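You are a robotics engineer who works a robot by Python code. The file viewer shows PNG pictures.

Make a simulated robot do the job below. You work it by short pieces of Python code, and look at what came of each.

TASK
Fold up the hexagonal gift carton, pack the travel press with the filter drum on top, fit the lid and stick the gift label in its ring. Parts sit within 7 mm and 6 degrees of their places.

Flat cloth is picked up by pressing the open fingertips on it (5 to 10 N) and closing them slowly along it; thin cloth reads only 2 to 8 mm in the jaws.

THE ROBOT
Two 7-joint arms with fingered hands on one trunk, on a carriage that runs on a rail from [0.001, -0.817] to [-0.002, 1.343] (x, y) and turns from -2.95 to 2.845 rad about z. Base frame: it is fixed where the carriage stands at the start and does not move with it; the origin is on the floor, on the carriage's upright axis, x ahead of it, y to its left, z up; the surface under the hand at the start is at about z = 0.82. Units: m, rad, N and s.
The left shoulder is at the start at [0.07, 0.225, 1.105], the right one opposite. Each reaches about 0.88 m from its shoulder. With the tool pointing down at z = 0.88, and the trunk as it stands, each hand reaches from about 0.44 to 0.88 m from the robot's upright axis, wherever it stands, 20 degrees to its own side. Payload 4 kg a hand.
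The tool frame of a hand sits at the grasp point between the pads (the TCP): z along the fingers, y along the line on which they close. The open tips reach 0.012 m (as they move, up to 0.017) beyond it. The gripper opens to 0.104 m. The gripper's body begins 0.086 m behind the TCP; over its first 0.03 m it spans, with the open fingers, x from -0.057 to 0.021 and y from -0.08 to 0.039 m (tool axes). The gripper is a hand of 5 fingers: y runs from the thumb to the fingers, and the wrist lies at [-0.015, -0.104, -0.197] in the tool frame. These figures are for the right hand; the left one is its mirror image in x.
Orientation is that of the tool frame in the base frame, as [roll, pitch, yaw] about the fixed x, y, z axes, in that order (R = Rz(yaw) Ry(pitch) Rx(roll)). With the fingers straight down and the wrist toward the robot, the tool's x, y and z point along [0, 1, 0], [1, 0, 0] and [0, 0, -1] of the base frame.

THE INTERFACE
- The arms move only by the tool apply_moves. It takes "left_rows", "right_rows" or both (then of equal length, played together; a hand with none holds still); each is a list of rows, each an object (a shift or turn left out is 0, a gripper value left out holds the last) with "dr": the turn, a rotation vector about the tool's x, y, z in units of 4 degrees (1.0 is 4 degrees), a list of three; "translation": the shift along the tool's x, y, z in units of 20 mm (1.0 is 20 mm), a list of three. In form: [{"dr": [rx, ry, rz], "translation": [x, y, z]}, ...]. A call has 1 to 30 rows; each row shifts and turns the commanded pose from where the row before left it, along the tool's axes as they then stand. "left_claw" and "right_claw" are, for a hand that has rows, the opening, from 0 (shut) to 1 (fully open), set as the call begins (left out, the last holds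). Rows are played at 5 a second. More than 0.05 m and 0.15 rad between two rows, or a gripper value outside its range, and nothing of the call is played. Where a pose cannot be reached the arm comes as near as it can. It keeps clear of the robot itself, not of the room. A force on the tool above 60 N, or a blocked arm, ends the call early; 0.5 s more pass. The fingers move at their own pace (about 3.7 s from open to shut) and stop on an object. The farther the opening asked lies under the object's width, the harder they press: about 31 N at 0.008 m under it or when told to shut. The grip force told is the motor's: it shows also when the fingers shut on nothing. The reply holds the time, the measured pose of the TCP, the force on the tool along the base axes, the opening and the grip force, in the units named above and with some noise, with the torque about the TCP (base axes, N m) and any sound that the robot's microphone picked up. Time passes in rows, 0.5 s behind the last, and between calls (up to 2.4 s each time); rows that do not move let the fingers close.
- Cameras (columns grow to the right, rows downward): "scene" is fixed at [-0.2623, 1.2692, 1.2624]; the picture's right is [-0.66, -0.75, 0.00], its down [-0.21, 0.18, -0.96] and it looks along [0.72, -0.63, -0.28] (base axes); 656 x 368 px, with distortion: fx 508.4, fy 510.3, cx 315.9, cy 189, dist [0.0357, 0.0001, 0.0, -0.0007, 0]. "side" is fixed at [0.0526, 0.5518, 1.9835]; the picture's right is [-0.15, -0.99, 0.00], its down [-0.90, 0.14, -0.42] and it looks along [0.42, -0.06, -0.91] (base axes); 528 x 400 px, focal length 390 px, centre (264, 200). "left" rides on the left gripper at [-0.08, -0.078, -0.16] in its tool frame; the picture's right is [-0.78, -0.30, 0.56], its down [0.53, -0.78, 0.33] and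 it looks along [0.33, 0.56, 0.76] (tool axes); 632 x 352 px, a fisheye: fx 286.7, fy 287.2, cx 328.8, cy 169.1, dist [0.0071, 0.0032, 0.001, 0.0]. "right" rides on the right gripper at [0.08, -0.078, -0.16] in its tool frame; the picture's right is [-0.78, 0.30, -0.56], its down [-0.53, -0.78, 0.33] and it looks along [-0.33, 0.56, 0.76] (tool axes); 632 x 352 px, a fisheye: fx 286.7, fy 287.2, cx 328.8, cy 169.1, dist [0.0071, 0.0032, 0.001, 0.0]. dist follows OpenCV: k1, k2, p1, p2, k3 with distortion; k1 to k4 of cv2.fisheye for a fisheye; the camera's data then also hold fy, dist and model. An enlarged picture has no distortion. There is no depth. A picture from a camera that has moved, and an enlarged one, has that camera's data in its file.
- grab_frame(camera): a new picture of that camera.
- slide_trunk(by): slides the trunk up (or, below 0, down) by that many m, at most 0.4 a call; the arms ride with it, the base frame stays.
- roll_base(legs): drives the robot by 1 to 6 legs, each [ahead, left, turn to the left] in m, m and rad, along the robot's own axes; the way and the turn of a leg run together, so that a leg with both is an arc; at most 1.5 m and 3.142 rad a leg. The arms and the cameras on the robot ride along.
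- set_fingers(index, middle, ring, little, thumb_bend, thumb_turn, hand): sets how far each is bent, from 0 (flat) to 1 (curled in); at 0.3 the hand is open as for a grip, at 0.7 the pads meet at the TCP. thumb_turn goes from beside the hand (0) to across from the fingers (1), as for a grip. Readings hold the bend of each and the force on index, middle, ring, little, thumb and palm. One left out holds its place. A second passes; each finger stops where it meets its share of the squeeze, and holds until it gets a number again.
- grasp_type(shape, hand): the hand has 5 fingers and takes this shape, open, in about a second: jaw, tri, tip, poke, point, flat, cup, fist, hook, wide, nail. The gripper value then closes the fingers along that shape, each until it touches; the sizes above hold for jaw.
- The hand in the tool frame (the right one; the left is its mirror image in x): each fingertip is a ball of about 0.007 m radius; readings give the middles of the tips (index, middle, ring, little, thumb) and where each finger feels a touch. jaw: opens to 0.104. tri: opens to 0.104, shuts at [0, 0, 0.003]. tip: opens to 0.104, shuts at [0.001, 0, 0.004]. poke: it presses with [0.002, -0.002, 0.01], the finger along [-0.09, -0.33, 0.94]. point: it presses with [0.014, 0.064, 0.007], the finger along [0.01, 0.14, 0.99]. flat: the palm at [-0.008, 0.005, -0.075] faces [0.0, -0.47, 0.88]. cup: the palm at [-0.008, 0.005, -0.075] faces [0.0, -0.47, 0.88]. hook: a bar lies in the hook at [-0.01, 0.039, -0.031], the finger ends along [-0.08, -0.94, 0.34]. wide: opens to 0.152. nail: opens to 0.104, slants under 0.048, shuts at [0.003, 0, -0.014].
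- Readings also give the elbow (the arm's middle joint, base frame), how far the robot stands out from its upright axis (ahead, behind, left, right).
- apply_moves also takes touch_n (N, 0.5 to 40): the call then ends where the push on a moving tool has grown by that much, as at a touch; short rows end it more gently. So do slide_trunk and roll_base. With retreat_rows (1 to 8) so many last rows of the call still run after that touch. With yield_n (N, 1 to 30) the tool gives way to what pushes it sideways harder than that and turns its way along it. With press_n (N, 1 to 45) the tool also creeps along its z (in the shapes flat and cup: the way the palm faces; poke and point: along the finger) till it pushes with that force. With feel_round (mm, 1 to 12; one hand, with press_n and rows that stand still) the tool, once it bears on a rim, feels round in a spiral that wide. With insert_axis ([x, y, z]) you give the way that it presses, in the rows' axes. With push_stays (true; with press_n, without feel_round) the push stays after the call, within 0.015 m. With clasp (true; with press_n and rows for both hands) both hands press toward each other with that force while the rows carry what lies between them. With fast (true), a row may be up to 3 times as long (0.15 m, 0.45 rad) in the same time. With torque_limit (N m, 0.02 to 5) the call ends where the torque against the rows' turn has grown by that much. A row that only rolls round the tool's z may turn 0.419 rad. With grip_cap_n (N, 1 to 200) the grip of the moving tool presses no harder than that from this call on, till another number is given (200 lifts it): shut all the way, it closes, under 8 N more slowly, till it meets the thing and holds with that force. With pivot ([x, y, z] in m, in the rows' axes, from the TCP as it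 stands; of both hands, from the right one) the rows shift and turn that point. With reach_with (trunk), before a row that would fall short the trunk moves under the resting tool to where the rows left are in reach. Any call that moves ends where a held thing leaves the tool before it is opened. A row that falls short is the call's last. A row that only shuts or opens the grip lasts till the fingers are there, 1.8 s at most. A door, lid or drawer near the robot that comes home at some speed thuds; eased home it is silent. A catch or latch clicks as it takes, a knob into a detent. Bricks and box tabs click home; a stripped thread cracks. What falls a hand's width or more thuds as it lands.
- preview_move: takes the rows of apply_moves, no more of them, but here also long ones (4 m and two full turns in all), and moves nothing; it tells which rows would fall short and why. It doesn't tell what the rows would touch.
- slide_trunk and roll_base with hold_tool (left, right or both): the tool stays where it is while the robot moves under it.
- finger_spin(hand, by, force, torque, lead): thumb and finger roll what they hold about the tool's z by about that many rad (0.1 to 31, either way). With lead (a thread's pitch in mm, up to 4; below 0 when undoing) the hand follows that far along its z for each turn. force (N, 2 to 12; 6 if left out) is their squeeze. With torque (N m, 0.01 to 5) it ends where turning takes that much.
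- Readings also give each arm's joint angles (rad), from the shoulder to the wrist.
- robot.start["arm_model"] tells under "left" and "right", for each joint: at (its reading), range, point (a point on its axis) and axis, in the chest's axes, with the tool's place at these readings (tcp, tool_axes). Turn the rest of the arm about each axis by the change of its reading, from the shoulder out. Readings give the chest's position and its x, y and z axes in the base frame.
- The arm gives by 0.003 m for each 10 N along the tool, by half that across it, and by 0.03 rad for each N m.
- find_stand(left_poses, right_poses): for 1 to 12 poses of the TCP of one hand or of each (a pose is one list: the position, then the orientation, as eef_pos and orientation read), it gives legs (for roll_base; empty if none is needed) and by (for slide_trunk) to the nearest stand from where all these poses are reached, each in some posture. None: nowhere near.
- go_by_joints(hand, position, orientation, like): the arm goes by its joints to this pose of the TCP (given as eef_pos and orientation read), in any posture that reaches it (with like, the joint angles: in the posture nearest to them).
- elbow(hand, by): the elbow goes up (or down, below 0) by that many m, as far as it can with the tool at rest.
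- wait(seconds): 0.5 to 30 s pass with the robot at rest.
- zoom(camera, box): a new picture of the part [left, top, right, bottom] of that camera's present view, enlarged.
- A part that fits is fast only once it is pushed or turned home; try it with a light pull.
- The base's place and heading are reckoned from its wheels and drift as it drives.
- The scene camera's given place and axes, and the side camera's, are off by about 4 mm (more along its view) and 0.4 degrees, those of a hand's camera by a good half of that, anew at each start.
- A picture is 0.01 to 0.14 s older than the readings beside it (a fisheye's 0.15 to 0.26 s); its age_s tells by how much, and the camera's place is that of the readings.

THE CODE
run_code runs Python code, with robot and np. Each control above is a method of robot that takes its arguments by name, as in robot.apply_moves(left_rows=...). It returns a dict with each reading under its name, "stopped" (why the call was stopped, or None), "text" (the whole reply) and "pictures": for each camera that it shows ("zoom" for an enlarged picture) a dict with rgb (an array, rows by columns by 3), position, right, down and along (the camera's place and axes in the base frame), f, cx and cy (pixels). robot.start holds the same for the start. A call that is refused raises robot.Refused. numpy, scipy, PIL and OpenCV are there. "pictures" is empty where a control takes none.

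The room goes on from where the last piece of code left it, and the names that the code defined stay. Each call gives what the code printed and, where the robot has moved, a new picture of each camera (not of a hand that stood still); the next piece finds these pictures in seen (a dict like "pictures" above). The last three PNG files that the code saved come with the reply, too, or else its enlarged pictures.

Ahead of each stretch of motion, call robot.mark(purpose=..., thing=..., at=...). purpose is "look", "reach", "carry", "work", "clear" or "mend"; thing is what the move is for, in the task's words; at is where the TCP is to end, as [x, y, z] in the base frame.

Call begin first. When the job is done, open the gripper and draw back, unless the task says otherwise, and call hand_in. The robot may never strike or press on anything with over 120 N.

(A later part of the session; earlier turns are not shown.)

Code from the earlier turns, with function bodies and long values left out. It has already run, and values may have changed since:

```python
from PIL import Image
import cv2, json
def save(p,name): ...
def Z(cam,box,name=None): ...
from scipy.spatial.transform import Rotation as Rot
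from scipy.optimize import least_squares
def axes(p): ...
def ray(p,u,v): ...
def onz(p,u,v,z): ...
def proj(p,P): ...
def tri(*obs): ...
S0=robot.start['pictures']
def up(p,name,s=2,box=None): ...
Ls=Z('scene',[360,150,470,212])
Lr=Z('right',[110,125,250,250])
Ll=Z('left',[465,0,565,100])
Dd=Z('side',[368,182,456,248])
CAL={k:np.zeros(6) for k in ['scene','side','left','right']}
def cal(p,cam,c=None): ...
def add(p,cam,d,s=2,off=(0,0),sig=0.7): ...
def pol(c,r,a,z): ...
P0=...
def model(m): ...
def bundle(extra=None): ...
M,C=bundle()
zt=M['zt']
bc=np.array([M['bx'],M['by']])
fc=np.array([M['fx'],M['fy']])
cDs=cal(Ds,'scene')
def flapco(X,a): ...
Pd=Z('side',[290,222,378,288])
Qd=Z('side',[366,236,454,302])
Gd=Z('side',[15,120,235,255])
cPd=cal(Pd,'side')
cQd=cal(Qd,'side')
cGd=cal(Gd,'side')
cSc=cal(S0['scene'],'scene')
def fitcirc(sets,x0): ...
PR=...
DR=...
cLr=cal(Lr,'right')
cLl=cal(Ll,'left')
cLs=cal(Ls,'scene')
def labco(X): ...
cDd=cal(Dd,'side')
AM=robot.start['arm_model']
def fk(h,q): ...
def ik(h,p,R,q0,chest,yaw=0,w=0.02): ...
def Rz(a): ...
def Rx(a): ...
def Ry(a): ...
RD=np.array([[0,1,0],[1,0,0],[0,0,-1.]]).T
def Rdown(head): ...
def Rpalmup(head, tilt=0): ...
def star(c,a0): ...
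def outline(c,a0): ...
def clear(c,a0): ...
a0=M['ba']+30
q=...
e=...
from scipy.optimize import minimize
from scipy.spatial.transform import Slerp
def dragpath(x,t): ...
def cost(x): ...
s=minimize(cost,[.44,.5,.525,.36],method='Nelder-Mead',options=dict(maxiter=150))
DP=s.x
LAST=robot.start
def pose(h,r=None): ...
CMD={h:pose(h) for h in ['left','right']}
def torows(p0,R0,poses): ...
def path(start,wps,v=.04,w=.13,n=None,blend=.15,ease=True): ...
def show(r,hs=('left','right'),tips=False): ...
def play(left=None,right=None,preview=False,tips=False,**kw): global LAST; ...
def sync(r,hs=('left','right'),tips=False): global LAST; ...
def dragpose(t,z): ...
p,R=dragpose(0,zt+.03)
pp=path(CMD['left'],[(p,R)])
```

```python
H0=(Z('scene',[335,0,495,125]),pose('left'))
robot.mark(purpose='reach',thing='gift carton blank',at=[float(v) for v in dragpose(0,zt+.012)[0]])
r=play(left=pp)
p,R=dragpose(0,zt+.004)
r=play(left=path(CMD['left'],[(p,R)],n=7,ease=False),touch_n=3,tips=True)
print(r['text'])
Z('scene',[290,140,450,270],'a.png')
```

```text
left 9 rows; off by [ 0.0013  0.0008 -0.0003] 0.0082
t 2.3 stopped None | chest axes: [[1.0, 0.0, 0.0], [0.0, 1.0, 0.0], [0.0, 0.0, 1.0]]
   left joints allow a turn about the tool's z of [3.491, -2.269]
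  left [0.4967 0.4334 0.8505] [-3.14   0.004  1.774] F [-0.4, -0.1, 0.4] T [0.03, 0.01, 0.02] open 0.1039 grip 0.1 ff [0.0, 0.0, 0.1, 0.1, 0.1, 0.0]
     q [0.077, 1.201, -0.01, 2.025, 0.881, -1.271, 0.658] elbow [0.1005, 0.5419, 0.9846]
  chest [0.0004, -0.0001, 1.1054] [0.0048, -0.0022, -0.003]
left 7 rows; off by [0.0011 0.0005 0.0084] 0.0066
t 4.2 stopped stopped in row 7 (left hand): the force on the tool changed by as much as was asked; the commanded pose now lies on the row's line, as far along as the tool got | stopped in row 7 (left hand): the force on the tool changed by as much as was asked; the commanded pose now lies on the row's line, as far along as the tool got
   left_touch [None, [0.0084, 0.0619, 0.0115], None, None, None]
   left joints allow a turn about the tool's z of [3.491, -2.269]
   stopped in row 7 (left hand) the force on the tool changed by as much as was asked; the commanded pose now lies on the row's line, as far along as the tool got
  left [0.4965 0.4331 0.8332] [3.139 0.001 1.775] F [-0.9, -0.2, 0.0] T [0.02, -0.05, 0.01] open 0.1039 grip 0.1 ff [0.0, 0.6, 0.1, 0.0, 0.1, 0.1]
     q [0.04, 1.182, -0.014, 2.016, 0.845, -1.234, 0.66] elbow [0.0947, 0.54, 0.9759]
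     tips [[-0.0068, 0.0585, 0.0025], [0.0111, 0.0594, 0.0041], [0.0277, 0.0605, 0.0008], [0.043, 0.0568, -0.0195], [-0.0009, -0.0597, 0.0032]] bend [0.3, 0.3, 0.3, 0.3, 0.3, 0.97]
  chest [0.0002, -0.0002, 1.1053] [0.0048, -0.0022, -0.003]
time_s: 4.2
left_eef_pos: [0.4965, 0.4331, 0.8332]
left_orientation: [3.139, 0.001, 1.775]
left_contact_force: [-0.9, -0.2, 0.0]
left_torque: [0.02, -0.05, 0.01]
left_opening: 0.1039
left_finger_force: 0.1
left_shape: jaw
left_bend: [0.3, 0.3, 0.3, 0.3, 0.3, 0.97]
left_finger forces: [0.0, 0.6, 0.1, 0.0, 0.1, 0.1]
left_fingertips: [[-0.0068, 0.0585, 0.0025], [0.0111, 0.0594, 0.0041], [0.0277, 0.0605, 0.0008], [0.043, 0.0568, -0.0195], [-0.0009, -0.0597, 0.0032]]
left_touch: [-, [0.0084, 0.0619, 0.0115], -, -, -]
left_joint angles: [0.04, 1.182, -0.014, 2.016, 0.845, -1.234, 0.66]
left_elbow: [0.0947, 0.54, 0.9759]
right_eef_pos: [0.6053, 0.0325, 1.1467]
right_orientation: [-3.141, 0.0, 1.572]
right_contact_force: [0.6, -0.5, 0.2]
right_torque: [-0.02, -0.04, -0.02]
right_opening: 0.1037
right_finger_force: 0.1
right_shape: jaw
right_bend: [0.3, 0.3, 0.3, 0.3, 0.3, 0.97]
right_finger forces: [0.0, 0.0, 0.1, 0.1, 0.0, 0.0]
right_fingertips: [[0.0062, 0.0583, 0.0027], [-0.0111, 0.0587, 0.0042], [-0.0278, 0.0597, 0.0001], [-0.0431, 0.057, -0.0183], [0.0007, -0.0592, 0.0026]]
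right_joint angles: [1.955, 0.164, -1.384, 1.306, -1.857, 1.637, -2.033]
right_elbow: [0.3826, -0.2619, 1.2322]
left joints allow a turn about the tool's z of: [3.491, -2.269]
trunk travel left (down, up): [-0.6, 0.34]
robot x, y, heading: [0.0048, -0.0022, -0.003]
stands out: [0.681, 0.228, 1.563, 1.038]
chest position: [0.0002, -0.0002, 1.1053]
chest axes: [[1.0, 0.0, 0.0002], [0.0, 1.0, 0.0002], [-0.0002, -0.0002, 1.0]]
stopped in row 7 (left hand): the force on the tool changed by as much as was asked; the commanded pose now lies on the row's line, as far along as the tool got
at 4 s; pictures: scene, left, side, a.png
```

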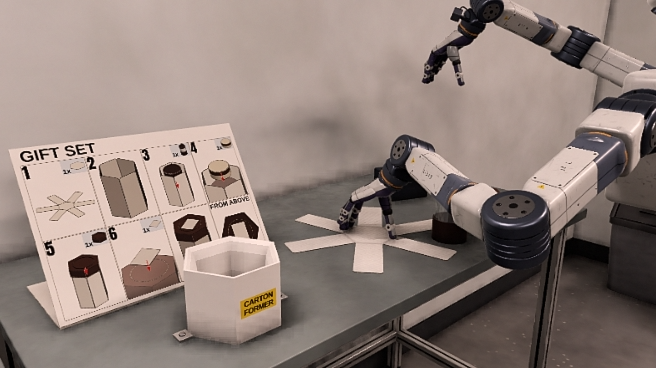

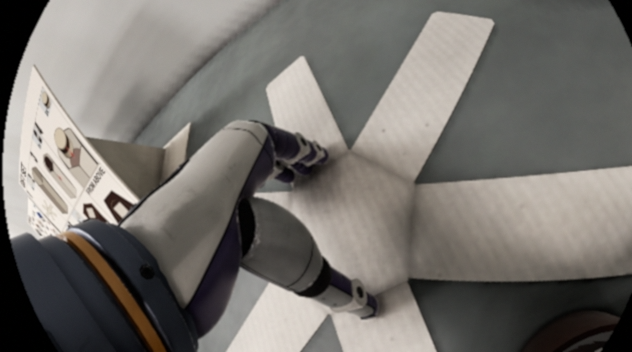

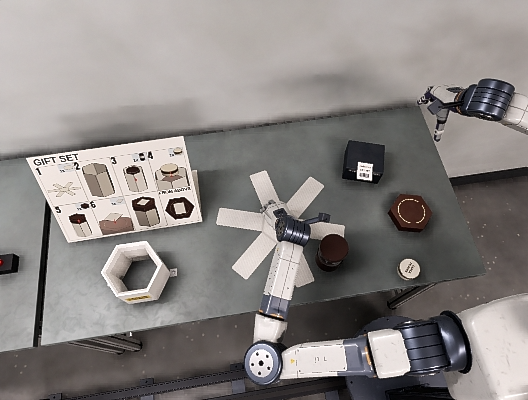

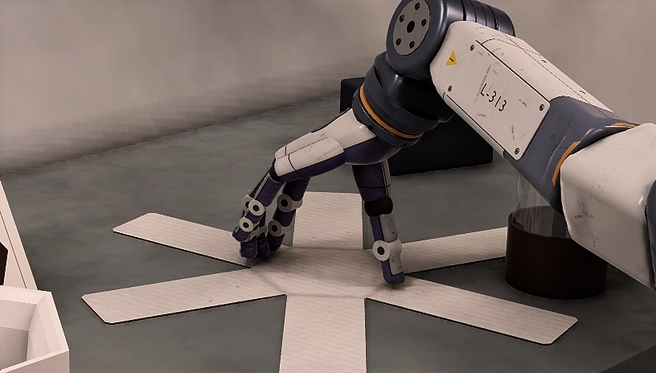

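```python
Bl2=Z('left',[255,90,505,340]); up(Bl2,'a.png')
off=CMD['left'][0]-dragpose(0,CMD['left'][0][2])[0]; zc=CMD['left'][0][2]
ts=[0,0,0,.02,.06,.11,.17,.23,.28]
pp=[(dragpose(t,zc)[0]+off,dragpose(t,zc)[1]) for t in ts]
CMD['left']=pp[0]
robot.mark(purpose='work',thing='gift carton blank: slide a flap over the table edge',at=[float(v) for v in dragpose(1,zc)[0]])
r=play(left=pp,press_n=6,tips=True)
def draw(p,cam,polys,name,s=2,col=(0,255,0),closed=True):
    im=cv2.resize(p['rgb'],None,fx=s,fy=s,interpolation=cv2.INTER_CUBIC); q=cal(p,cam)
    for P in polys:
        uv=proj(q,P)*s-.5; cv2.polylines(im,[np.round(uv*8).astype(np.int32)],closed,col,1,cv2.LINE_AA,3)
    Image.fromarray(im).save(name)
def star3(c,a,z): P=np.vstack(star(np.array(c),a)); return np.c_[P,np.full(len(P),z)]
z=Z('side',[170,150,370,310]); draw(z,'side',[star3(*dragpath(DP,.28),.822)],'b.png')
```

```text
left 9 rows; off by [ 0.0011 -0.0006 -0.0014] 0.0144
t 6.5 stopped None | chest axes: [[1.0, 0.0, 0.0004], [0.0, 1.0, 0.0008], [-0.0004, -0.0008, 1.0]]
   left_touch [None, [0.0083, 0.0629, 0.0105], None, None, None]
   left joints allow a turn about the tool's z of [3.665, -2.094]
  left [0.4732 0.4609 0.8318] [3.128 0.002 2.013] F [0.9, -1.6, 6.6] T [0.21, -0.36, -0.11] open 0.104 grip 0.0 ff [0.0, 6.6, 0.0, 0.0, 0.1, 0.1]
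     q [-0.122, 1.176, 0.133, 2.072, 0.724, -1.319, 0.876] elbow [0.0734, 0.5415, 0.9757]
     tips [[-0.0068, 0.0585, 0.0025], [0.0111, 0.0599, 0.0043], [0.0277, 0.0605, 0.0008], [0.043, 0.0568, -0.0195], [-0.0006, -0.0601, 0.0016]] bend [0.3, 0.3, 0.3, 0.3, 0.29, 0.97]
  chest [-0.0004, -0.0004, 1.1051] [0.0048, -0.0022, -0.003]
at 7 s; pictures: scene, left, side, a.png, b.png
```

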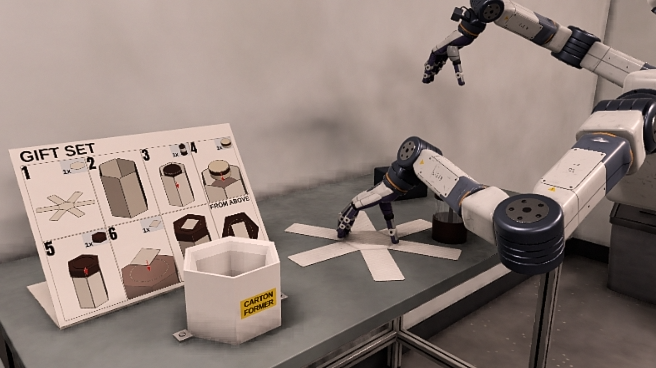

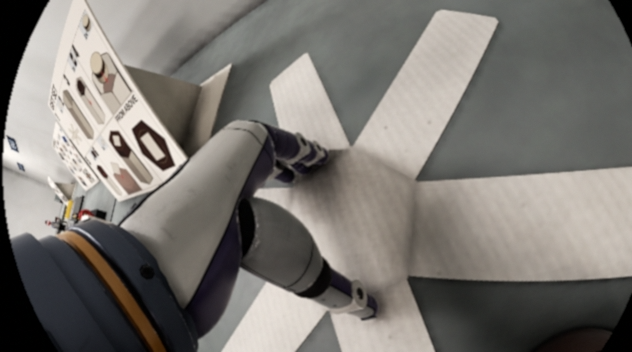

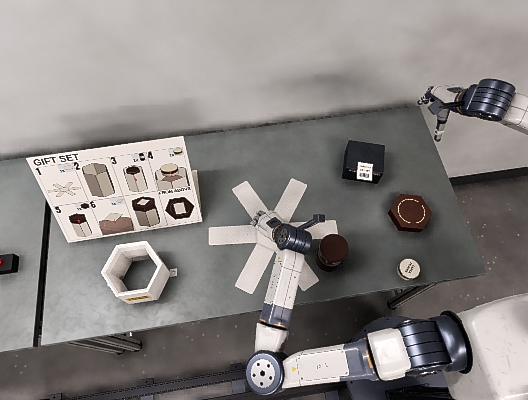

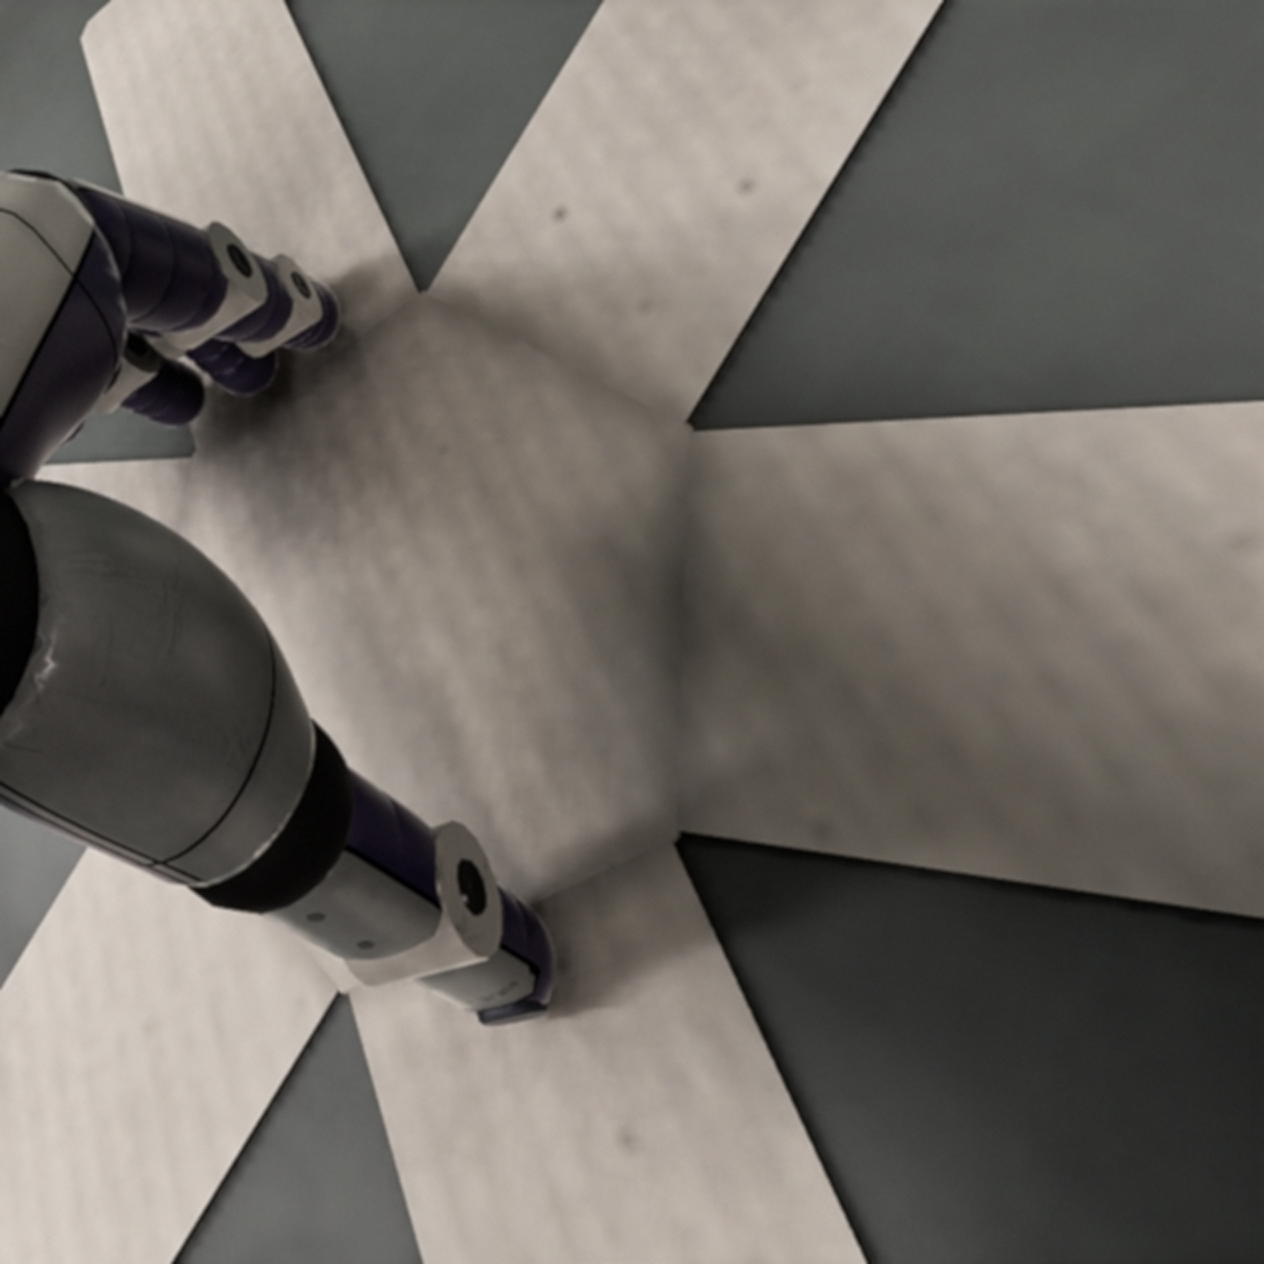

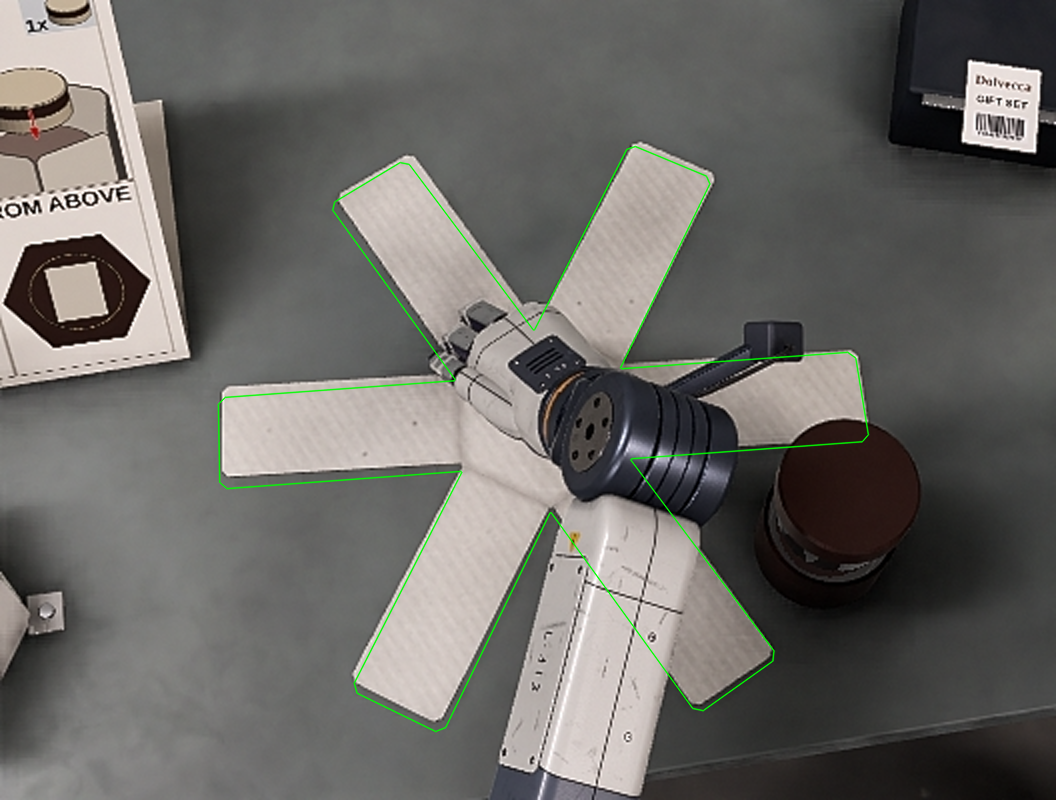

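```python
add(Bl2,'left',dict(B23=(422,291),B34=(690,425),B45=(678,838),B56=(343,992),B12=(193,456),d3=(560,213),d4=(746,186),d5=(627,1139)),sig=1.5)
ts=[.28,.3,.34]+list(np.linspace(.39,.95,11))+[.985,1]
pp=[(dragpose(t,zc)[0]+off,dragpose(t,zc)[1]) for t in ts]
CMD['left']=pp[0]
r=play(left=pp,press_n=6,tips=True)
M1,C=bundle(lambda m,C:[(m['zt']+.0015-.8217)/.0007]); CAL.update(C); P0.update(M1)
z=Z('side',[150,180,350,350]); draw(z,'side',[star3(*dragpath(DP,1),.822)],'b.png')
Z('scene',[270,170,520,330],'c.png')
```

```text
left 16 rows; off by [ 0.0006  0.0002 -0.0018] 0.0189
t 10.2 stopped None | chest axes: [[1.0, -0.0001, 0.0003], [0.0001, 1.0, 0.0011], [-0.0003, -0.0011, 1.0]]
   left_touch [None, [0.0104, 0.0619, 0.0124], None, None, None]
   left joints allow a turn about the tool's z of [4.189, -0.873]
  left [0.361  0.5165 0.8314] [3.124 0.    2.611] F [1.4, -1.2, 7.2] T [0.44, -0.19, -0.14] open 0.104 grip 0.1 ff [0.0, 7.2, 0.0, 0.0, 0.0, 0.1]
     q [-0.475, 0.948, 0.56, 2.274, 0.485, -1.707, 1.192] elbow [0.0004, 0.509, 0.9292]
     tips [[-0.0068, 0.0585, 0.0025], [0.0112, 0.0589, 0.0036], [0.0277, 0.0605, 0.0008], [0.043, 0.0568, -0.0195], [-0.0006, -0.0601, 0.0016]] bend [0.3, 0.3, 0.3, 0.3, 0.29, 0.97]
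  chest [-0.0003, -0.0006, 1.1051] [0.0048, -0.0022, -0.003]
rms 0.5844654452462652 max 1.6753560695003347
{'zt': (0.8198, 0.0006), 'fx': (0.3923, 0.0014), 'fy': (0.8756, 0.0015), 'fa': (0.1124, 0.1161), 'fr': (0.0841, 0.0002), 'fh': (0.1099, 0.0004), 'bx': (0.4951, 0.0012), 'by': (0.4375, 0.0012), 'ba': (-17.8477, 0.1662), 'br': (0.0619, 0.0002), 'lx': (0.4667, 0.0014), 'ly': (0.0219, 0.0013), 'la': (-14.5585, 0.135), 'lr': (0.0661, 0.0002), 'lh': (0.0317, 0.0003), 'tx': (0.6073, 0.0013), 'ty': (0.1469, 0.0013), 'ta': (-18.7715, 0.1382), 'tz': (0.8954, 0.0007), 'tw': (0.0465, 0.0002), 'tl': (0.0609, 0.0002)}
scene [-0.0002  0.0008 -0.002  -0.0072 -0.0021 -0.0024]
side [-0.0038 -0.001  -0.0028  0.003  -0.0017  0.0015]
left [-0.0018 -0.001  -0.0015  0.0004 -0.0024  0.0002]
right [ 0.0016  0.0012  0.0016 -0.0008  0.0018 -0.0015]
at 10 s; pictures: scene, left, side, b.png, c.png
```

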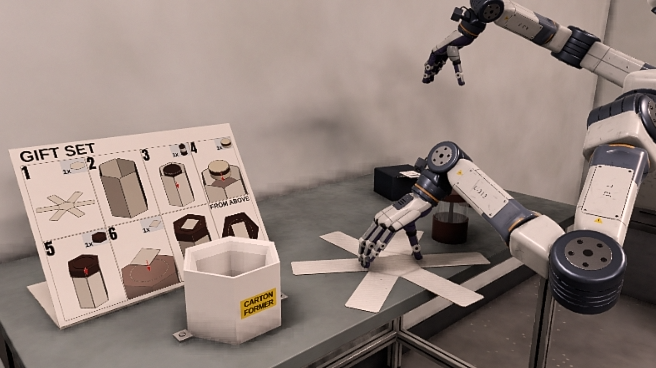

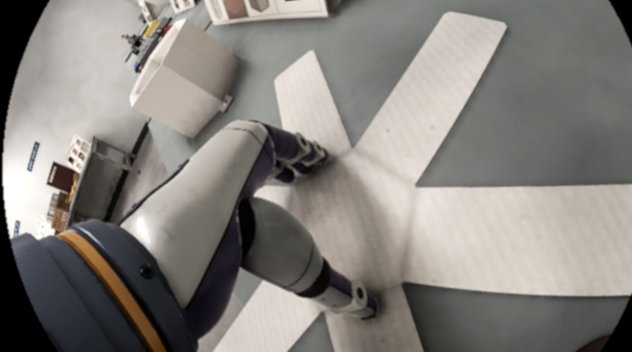

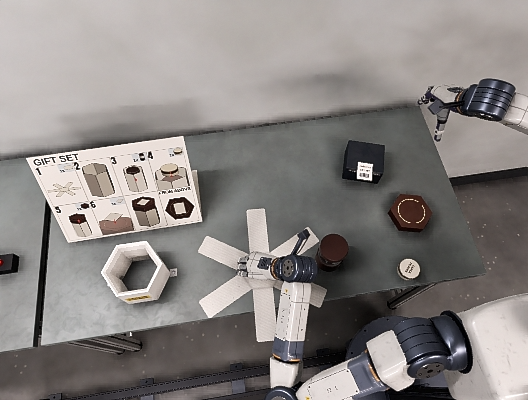

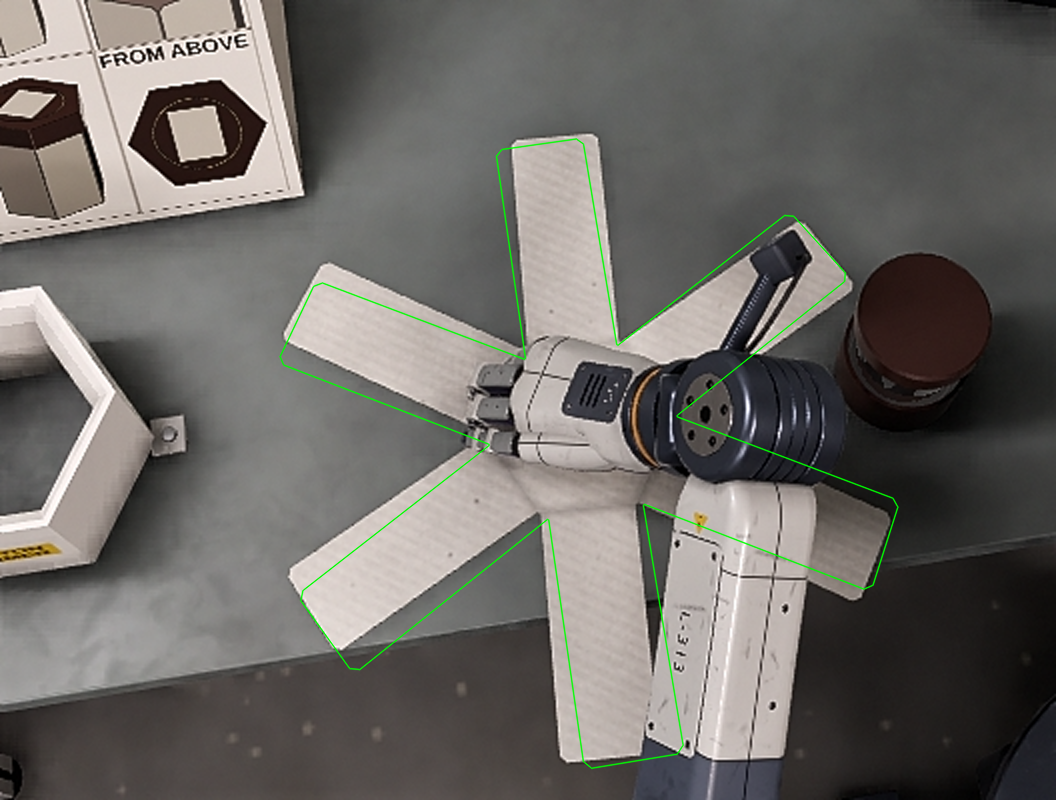

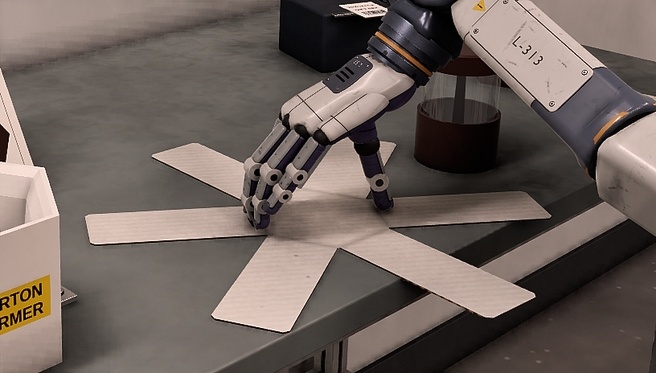

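```python
M.update(M1); zt=M['zt']; fc=np.array([M['fx'],M['fy']])
H1=(Z('scene',[345,135,465,280]),Z('side',[228,222,328,298]),pose('left'))
Fl=Z('left',[120,10,250,145])
robot.mark(purpose='reach',thing='gift carton blank: overhanging flap',at=[0.185,0.53,0.821])
r=robot.slide_trunk(by=0.25); sync(r)
from scipy.ndimage import map_coordinates, gaussian_filter
def edgefit(views,segf,x0,rng=(10,5,3),prior=None,n=10,thr=5,pol_=0):
    # views: list of calibrated pics; segf(x)-> array (k,2,3) of segments
    x=np.array(x0,float); G=[gaussian_filter(v['rgb'].astype(float).mean(2),.8) for v in views]; tt=np.linspace(.08,.92,n)
    def pts(x):
        S=np.array(segf(x)); return (S[:,None,0]+(S[:,None,1]-S[:,None,0])*tt[None,:,None]).reshape(-1,3),np.repeat(S[:,1]-S[:,0],n,0)
    for R_ in rng:
        P,D=pts(x); data=[]
        for v,g in zip(views,G):
            uv=proj(v,P); t=proj(v,P+D*.01)-uv; t/=np.linalg.norm(t,axis=1)[:,None]; nn=np.c_[-t[:,1],t[:,0]]
            s=np.arange(-R_,R_+.01,.25); q=uv[:,None]+nn[:,None]*s[None,:,None]
            val=map_coordinates(g,[q[...,1]-.5,q[...,0]-.5],order=1,mode='nearest'); gr=gaussian_filter(np.gradient(val,axis=1)*4,(0,2))
            gr=np.abs(gr) if pol_==0 else gr*pol_
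            k=gr.argmax(1); ok=(gr.max(1)>thr)&(k>0)&(k<len(s)-1)&(uv[:,0]>3)&(uv[:,1]>3)&(uv[:,0]<g.shape[1]-3)&(uv[:,1]<g.shape[0]-3)&((P-v['position'])@v['along']>.02)
            data.append((v,ok,uv+nn*s[k][:,None],nn))
        def res(y):
            P,_=pts(y); r=[((proj(v,P)-e)*nn).sum(1)[ok] for v,ok,e,nn in data]
            if prior is not None: r.append((y-np.array(x0))/np.array(prior))
            return np.concatenate(r)
        so=least_squares(res,x,loss='cauchy',f_scale=max(.6,R_/6),x_scale='jac'); x=so.x
    print('fit pts',[int(d[1].sum()) for d in data],'median res',round(float(np.median(np.abs(so.fun))),2)); return x
AP,FL,FW=.0536,.1506,.0303
def blankpolys(x):
    # x: cx,cy,cz,yaw,pitch,roll(deg), 6 flap angles(deg, up +)
    R=Rz(x[3])@Ry(x[4])@Rx(x[5]); out=[]
    for i in range(6):
        a=np.radians(x[6+i]); L=np.array([[0,-FW],[FL-.0045,-FW],[FL,-FW+.0045],[FL,FW-.0045],[FL-.0045,FW],[0,FW]])
        P=np.c_[AP+L[:,0]*np.cos(a),L[:,1],L[:,0]*np.sin(a)]; out.append(P@(R@Rz(60*i)).T+x[:3])
    return out
def blanksegs(x): return [[P[a],P[a+1]] for P in blankpolys(x) for a in (0,2,4)]
z1=Z('side',[170,195,350,350]); z2=Z('scene',[275,190,505,325])
XB=edgefit([cal(z1,'side'),cal(z2,'scene')],blanksegs,[.358,.518,.8215,-3.5,0,0,0,0,0,0,0,0],prior=[.02,.02,.002,5,1,1]+[3]*6); print(XB)
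draw(z1,'side',blankpolys(XB),'a.png'); draw(z2,'scene',blankpolys(XB),'b.png'); up(Fl,'c.png')
```

```text
t 13.8 stopped None | chest axes: [[1.0, 0.0, -0.0002], [0.0, 1.0, -0.0001], [0.0002, 0.0001, 1.0]]
  left [0.3588 0.5155 1.0766] [-3.139 -0.001  2.619] F [-0.3, 0.3, 0.5] T [-0.03, -0.01, -0.01] open 0.1033 grip 0.1 ff [0.1, 0.0, 0.0, 0.0, 0.1, 0.1]
     q [-0.473, 0.946, 0.557, 2.264, 0.496, -1.71, 1.194] elbow [-0.0012, 0.506, 1.1791]
  right [0.606  0.0314 1.3962] [-3.141  0.     1.572] F [0.3, 0.1, 0.6] T [-0.02, 0.03, -0.01] open 0.1037 grip 0.1 ff [0.0, 0.1, 0.0, 0.0, 0.0, 0.0]
     q [1.957, 0.164, -1.386, 1.306, -1.857, 1.635, -2.032] elbow [0.3815, -0.2612, 1.4856]
  chest [-0.0005, 0.0008, 1.3549] [0.0048, -0.0022, -0.003]
fit pts [125, 180] median res 0.23
[ 0.3572  0.5189  0.821  -2.9718  0.1284  0.019   0.1614  0.0889 -0.0527 -0.1817 -0.1301  0.1002]
at 14 s; pictures: scene, right, left, side, a.png, b.png, c.png
```

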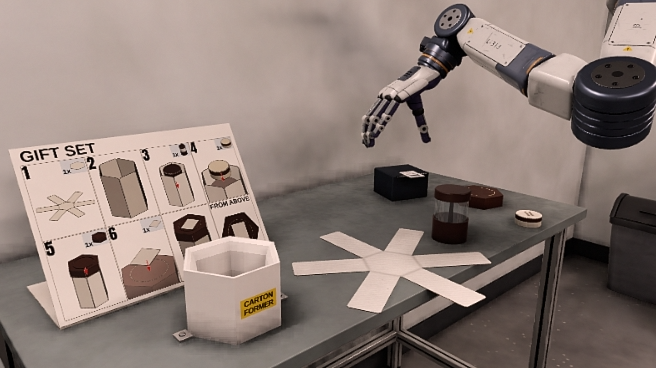

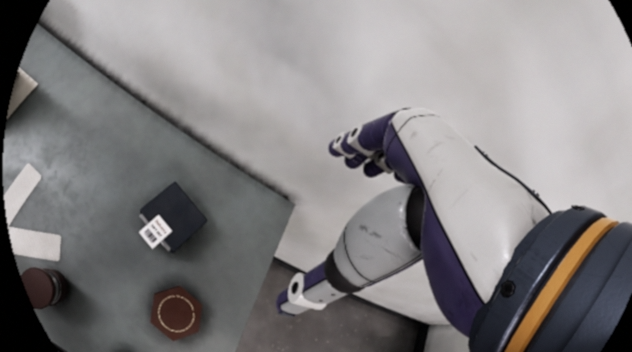

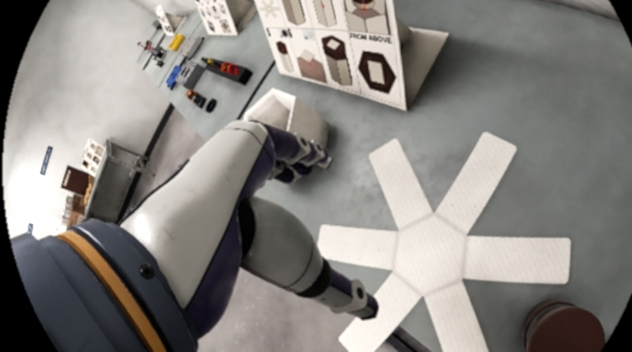

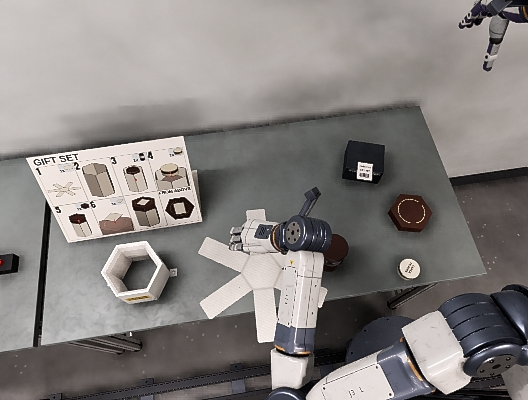

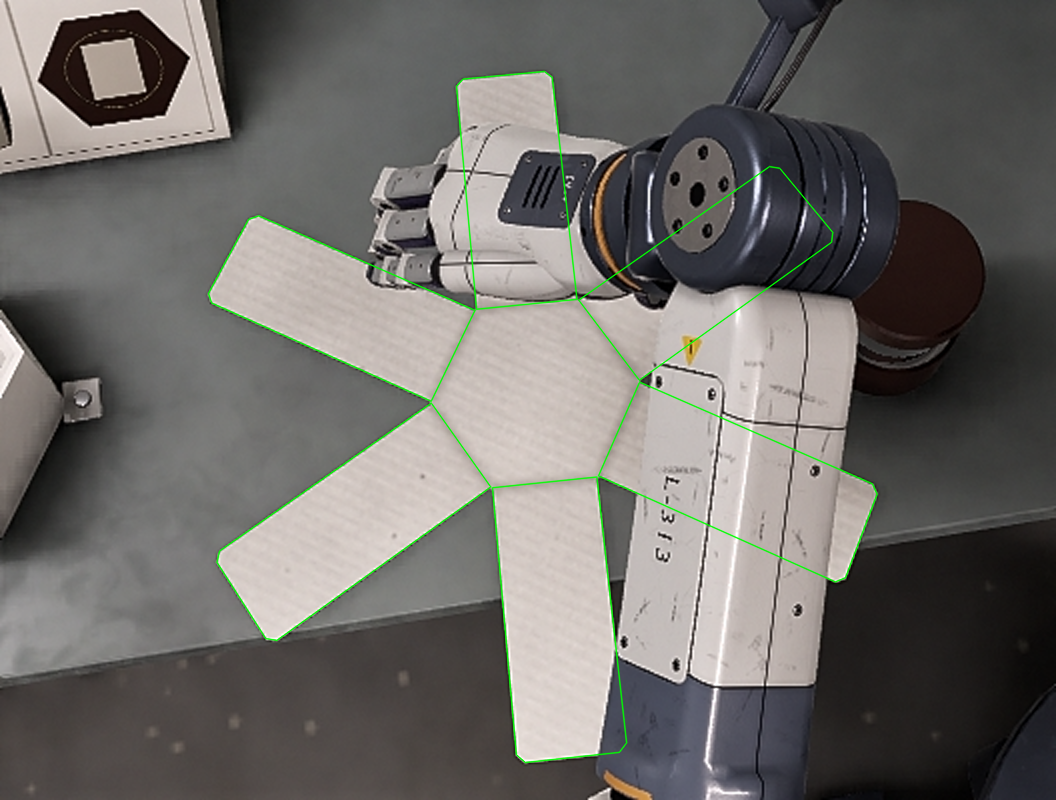

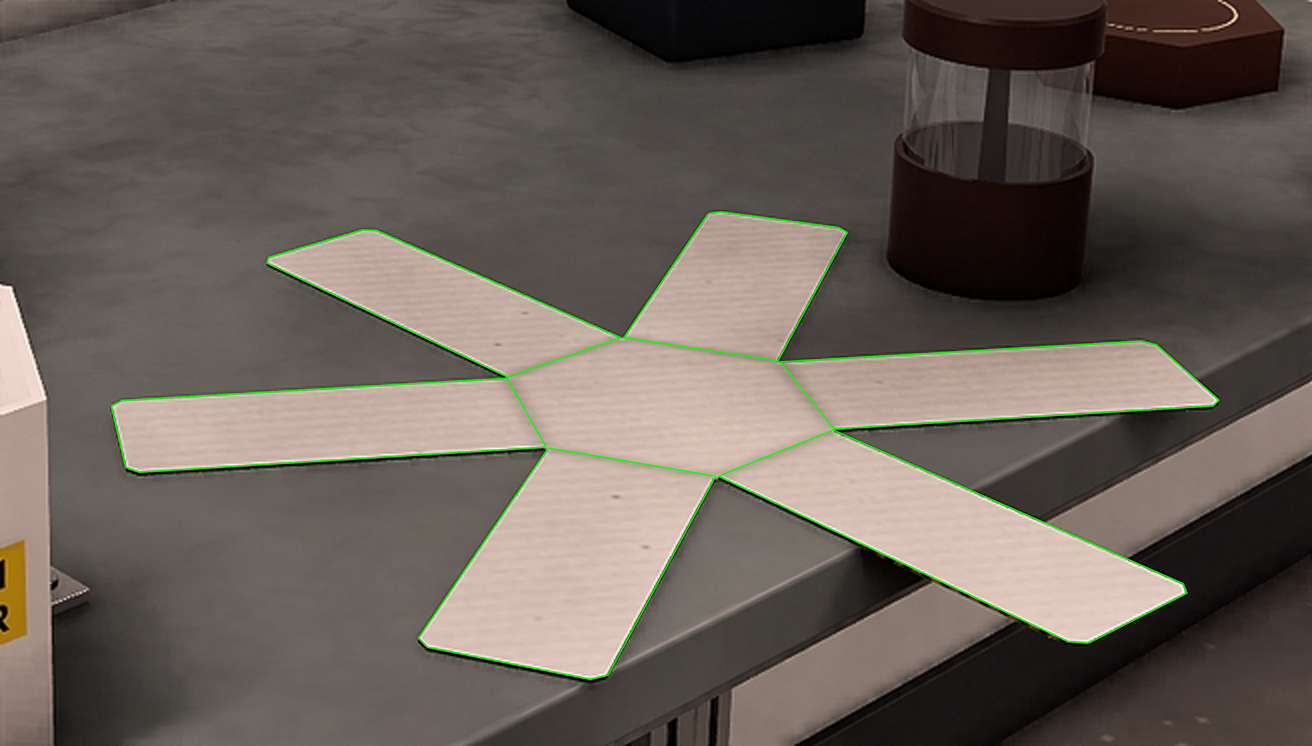

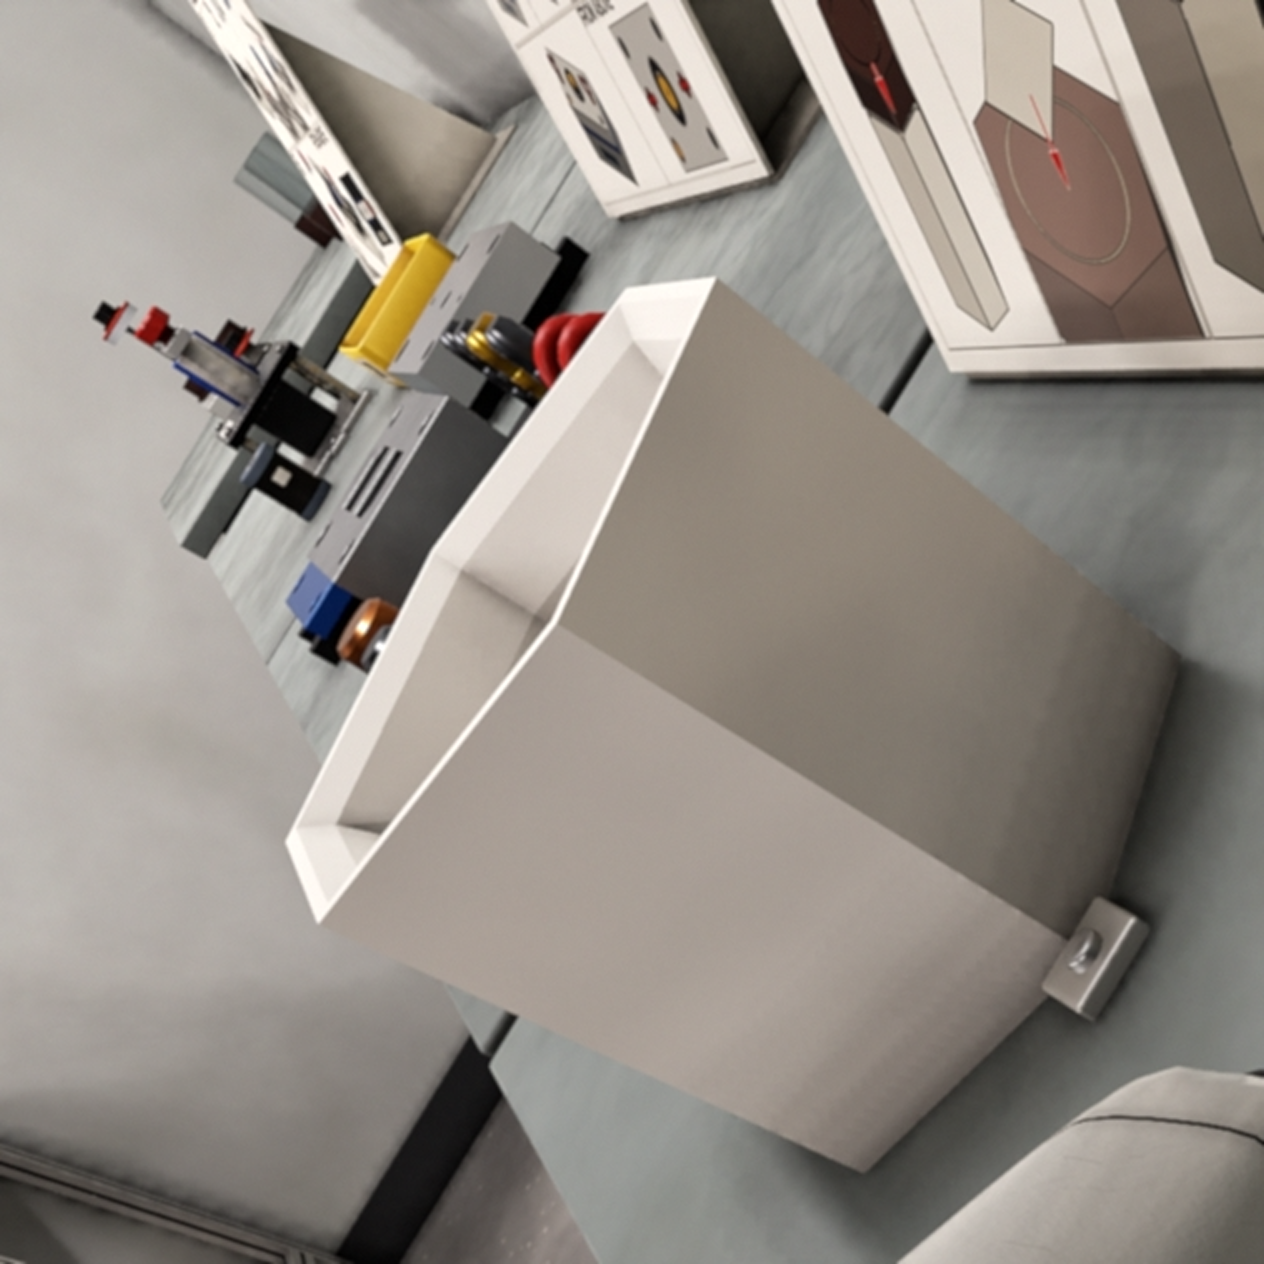

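```python
add(Fl,'left',dict(FA=(624,287),FB=(717,277),FC=(555,626),FD=(319,923),FE=(286,842),FF=(434,550),FBb=(1181,657),FDb=(866,1173)),sig=2)
ZT=lambda m,C:[(m['zt']+.0015-.8217)/.0007]
M1,C=bundle(ZT); CAL.update(C); P0.update(M1); M.update(M1); zt=M['zt']; fc=np.array([M['fx'],M['fy']])
def chest(): return np.array(LAST['chest position'])
def qnow(h): return np.array(LAST[h+'_joint angles'])
def trace(h,ps,q=None,ch=None,every=2):
    q=qnow(h) if q is None else q; ch=chest() if ch is None else ch; sx=-1 if h=='left' else 1
    for i,(p,R) in enumerate(ps):
        q,e,er,pts=ik(h,p,R,q,ch)
        if i%every==0 or i==len(ps)-1: print(i,'tcp',p.round(3),'q',q.round(2),'err',round(e,3),'elb',pts[3].round(2),'wr',pts[6].round(2),'cam',(p+R@[.08*sx,-.078,-.16]).round(2))
    return q
Rg=Rpalmup(75); pg=np.array([.181,.526,.8207]); dz=Rg[:,2]
print(np.degrees(Rot.from_matrix(CMD['left'][1].T@Rg).as_rotvec()))
pp=path(CMD['left'],[(pg-dz*.075+[-.005,0,.085],Rg),(pg-dz*.075+[-.005,0,.0],Rg),(pg-dz*.045,Rg)],v=.03,w=.135,blend=.05)
print(len(pp)); trace('left',pp); play(left=pp,preview=True);
```

```text
rms 0.5833380890418851 max 1.6958553340197926
{'zt': (0.8199, 0.0006), 'fx': (0.3912, 0.0011), 'fy': (0.8753, 0.0013), 'fa': (0.1098, 0.1143), 'fr': (0.0841, 0.0002), 'fh': (0.1101, 0.0003), 'bx': (0.4943, 0.0009), 'by': (0.4368, 0.0008), 'ba': (-17.8385, 0.1655), 'br': (0.0619, 0.0002), 'lx': (0.4657, 0.0011), 'ly': (0.0212, 0.0009), 'la': (-14.5552, 0.1342), 'lr': (0.0662, 0.0002), 'lh': (0.0317, 0.0003), 'tx': (0.6064, 0.001), 'ty': (0.1463, 0.0009), 'ta': (-18.7786, 0.1381), 'tz': (0.8955, 0.0007), 'tw': (0.0465, 0.0002), 'tl': (0.0609, 0.0002)}
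scene [ 0.0008  0.0009 -0.0027 -0.0071 -0.0021 -0.0023]
side [-0.0035 -0.0004 -0.0036  0.0029 -0.0014  0.0013]
left [-0.0012 -0.0006 -0.0022  0.0007 -0.0022  0.0003]
right [ 0.0018  0.0019  0.0012 -0.0014  0.0019 -0.0019]
[ 15.5617 119.4207 119.1271]
27
0 tcp [0.355 0.514 1.073] q [-0.49  0.96  0.55  2.27  0.5  -1.71  1.16] err 0.0 elb [-0.    0.51  1.18] wr [0.31 0.46 1.23] cam [0.39 0.4  1.23]
2 tcp [0.336 0.509 1.058] q [-0.56  1.03  0.5   2.28  0.52 -1.7   1.02] err 0.0 elb [-0.    0.52  1.21] wr [0.31 0.45 1.21] cam [0.37 0.38 1.2 ]
4 tcp [0.318 0.503 1.042] q [-0.62  1.11  0.43  2.29  0.52 -1.69  0.9 ] err 0.0 elb [0.   0.53 1.23] wr [0.31 0.44 1.2 ] cam [0.35 0.36 1.17]
6 tcp [0.299 0.497 1.026] q [-0.66  1.21  0.33  2.3   0.51 -1.68  0.8 ] err 0.0 elb [0.01 0.55 1.25] wr [0.3  0.42 1.18] cam [0.32 0.34 1.14]
8 tcp [0.281 0.492 1.011] q [-0.64  1.32  0.14  2.31  0.49 -1.67  0.72] err 0.0 elb [0.04 0.56 1.28] wr [0.29 0.4  1.15] cam [0.29 0.32 1.1 ]
10 tcp [0.263 0.486 0.995] q [-0.47  1.31 -0.14  2.32  0.4  -1.72  0.54] err 0.0 elb [0.05 0.55 1.27] wr [0.28 0.38 1.13] cam [0.26 0.31 1.08]
12 tcp [0.244 0.48  0.98 ] q [-0.37  1.25 -0.34  2.32  0.27 -1.78  0.33] err 0.0 elb [0.05 0.55 1.24] wr [0.26 0.36 1.1 ] cam [0.22 0.3  1.05]
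14 tcp [0.226 0.475 0.964] q [-0.33  1.2  -0.51  2.3   0.14 -1.83  0.13] err 0.0 elb [0.04 0.54 1.22] wr [0.24 0.35 1.07] cam [0.18 0.3  1.03]
16 tcp [0.207 0.469 0.949] q [-0.3   1.15 -0.67  2.28  0.01 -1.85 -0.06] err 0.0 elb [0.04 0.53 1.21] wr [0.22 0.33 1.05] cam [0.14 0.3  1.01]
18 tcp [0.189 0.463 0.933] q [-0.29  1.12 -0.82  2.24 -0.11 -1.87 -0.24] err 0.0 elb [0.04 0.53 1.2 ] wr [0.19 0.32 1.02] cam [0.1 0.3 1. ]
20 tcp [0.17  0.458 0.917] q [-0.29  1.09 -0.96  2.19 -0.23 -1.87 -0.42] err 0.0 elb [0.03 0.52 1.19] wr [0.16 0.31 0.99] cam [0.06 0.31 0.99]
22 tcp [0.158 0.454 0.887] q [-0.28  1.03 -1.05  2.08 -0.31 -1.83 -0.53] err 0.0 elb [0.03 0.51 1.17] wr [0.13 0.3  0.96] cam [0.04 0.32 0.96]
24 tcp [0.159 0.459 0.837] q [-0.26  0.95 -1.08  1.89 -0.33 -1.73 -0.52] err 0.0 elb [0.02 0.49 1.15] wr [0.13 0.31 0.91] cam [0.04 0.33 0.92]
26 tcp [0.169 0.483 0.821] q [-0.24  0.96 -1.06  1.81 -0.31 -1.64 -0.52] err 0.0 elb [0.03 0.49 1.15] wr [0.14 0.33 0.89] cam [0.05 0.35 0.9 ]
every row is in reach
left fingertips at the last pose, as now bent (base frame): [[0.166, 0.489, 0.764], [0.183, 0.485, 0.763], [0.198, 0.477, 0.762], [0.208, 0.455, 0.765], [0.172, 0.486, 0.882]]
at 14 s; pictures: scene, side
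```

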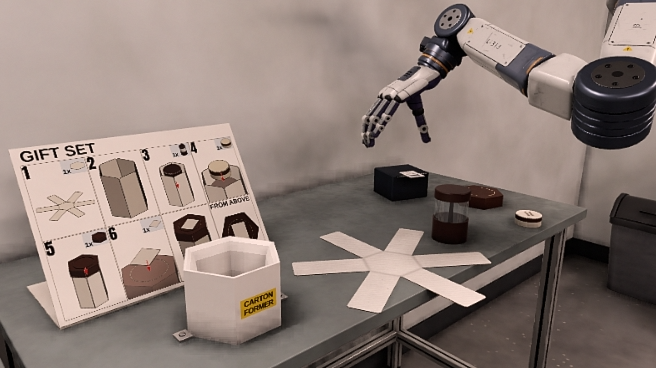

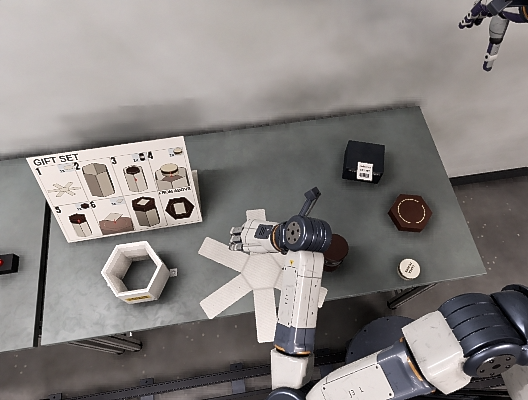

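```python
r=play(left=pp,left_claw=0.45,tips=True)
Z('scene',[400,200,600,350],'a.png'); Z('side',[225,290,365,395],'b.png')
```

```text
left 27 rows; off by [0.0021 0.002  0.0021] 0.0039
t 19.6 stopped None | chest axes: [[1.0, 0.0, -0.0001], [0.0, 1.0, -0.0001], [0.0001, 0.0001, 1.0]]
   left joints allow a turn about the tool's z of [2.094, -3.316]
  left [0.1715 0.4845 0.8228] [-1.569  0.002 -0.259] F [0.8, 0.7, 0.1] T [-0.01, 0.01, 0.06] open 0.0466 grip 0.1 ff [0.1, 0.0, 0.0, 0.1, 0.0, 0.0]
     q [-0.225, 0.969, -1.077, 1.815, -0.295, -1.639, -0.511] elbow [0.0305, 0.4945, 1.151]
     tips [[-0.0053, 0.0305, 0.0043], [0.0115, 0.03, 0.0038], [0.0269, 0.0311, 0.0004], [0.0416, 0.0323, -0.0123], [0.0004, -0.0303, 0.0026]] bend [0.52, 0.52, 0.52, 0.52, 0.51, 1.0]
  chest [-0.0007, 0.0008, 1.3549] [0.0048, -0.0022, -0.003]
at 20 s; pictures: scene, left, side, a.png, b.png
```

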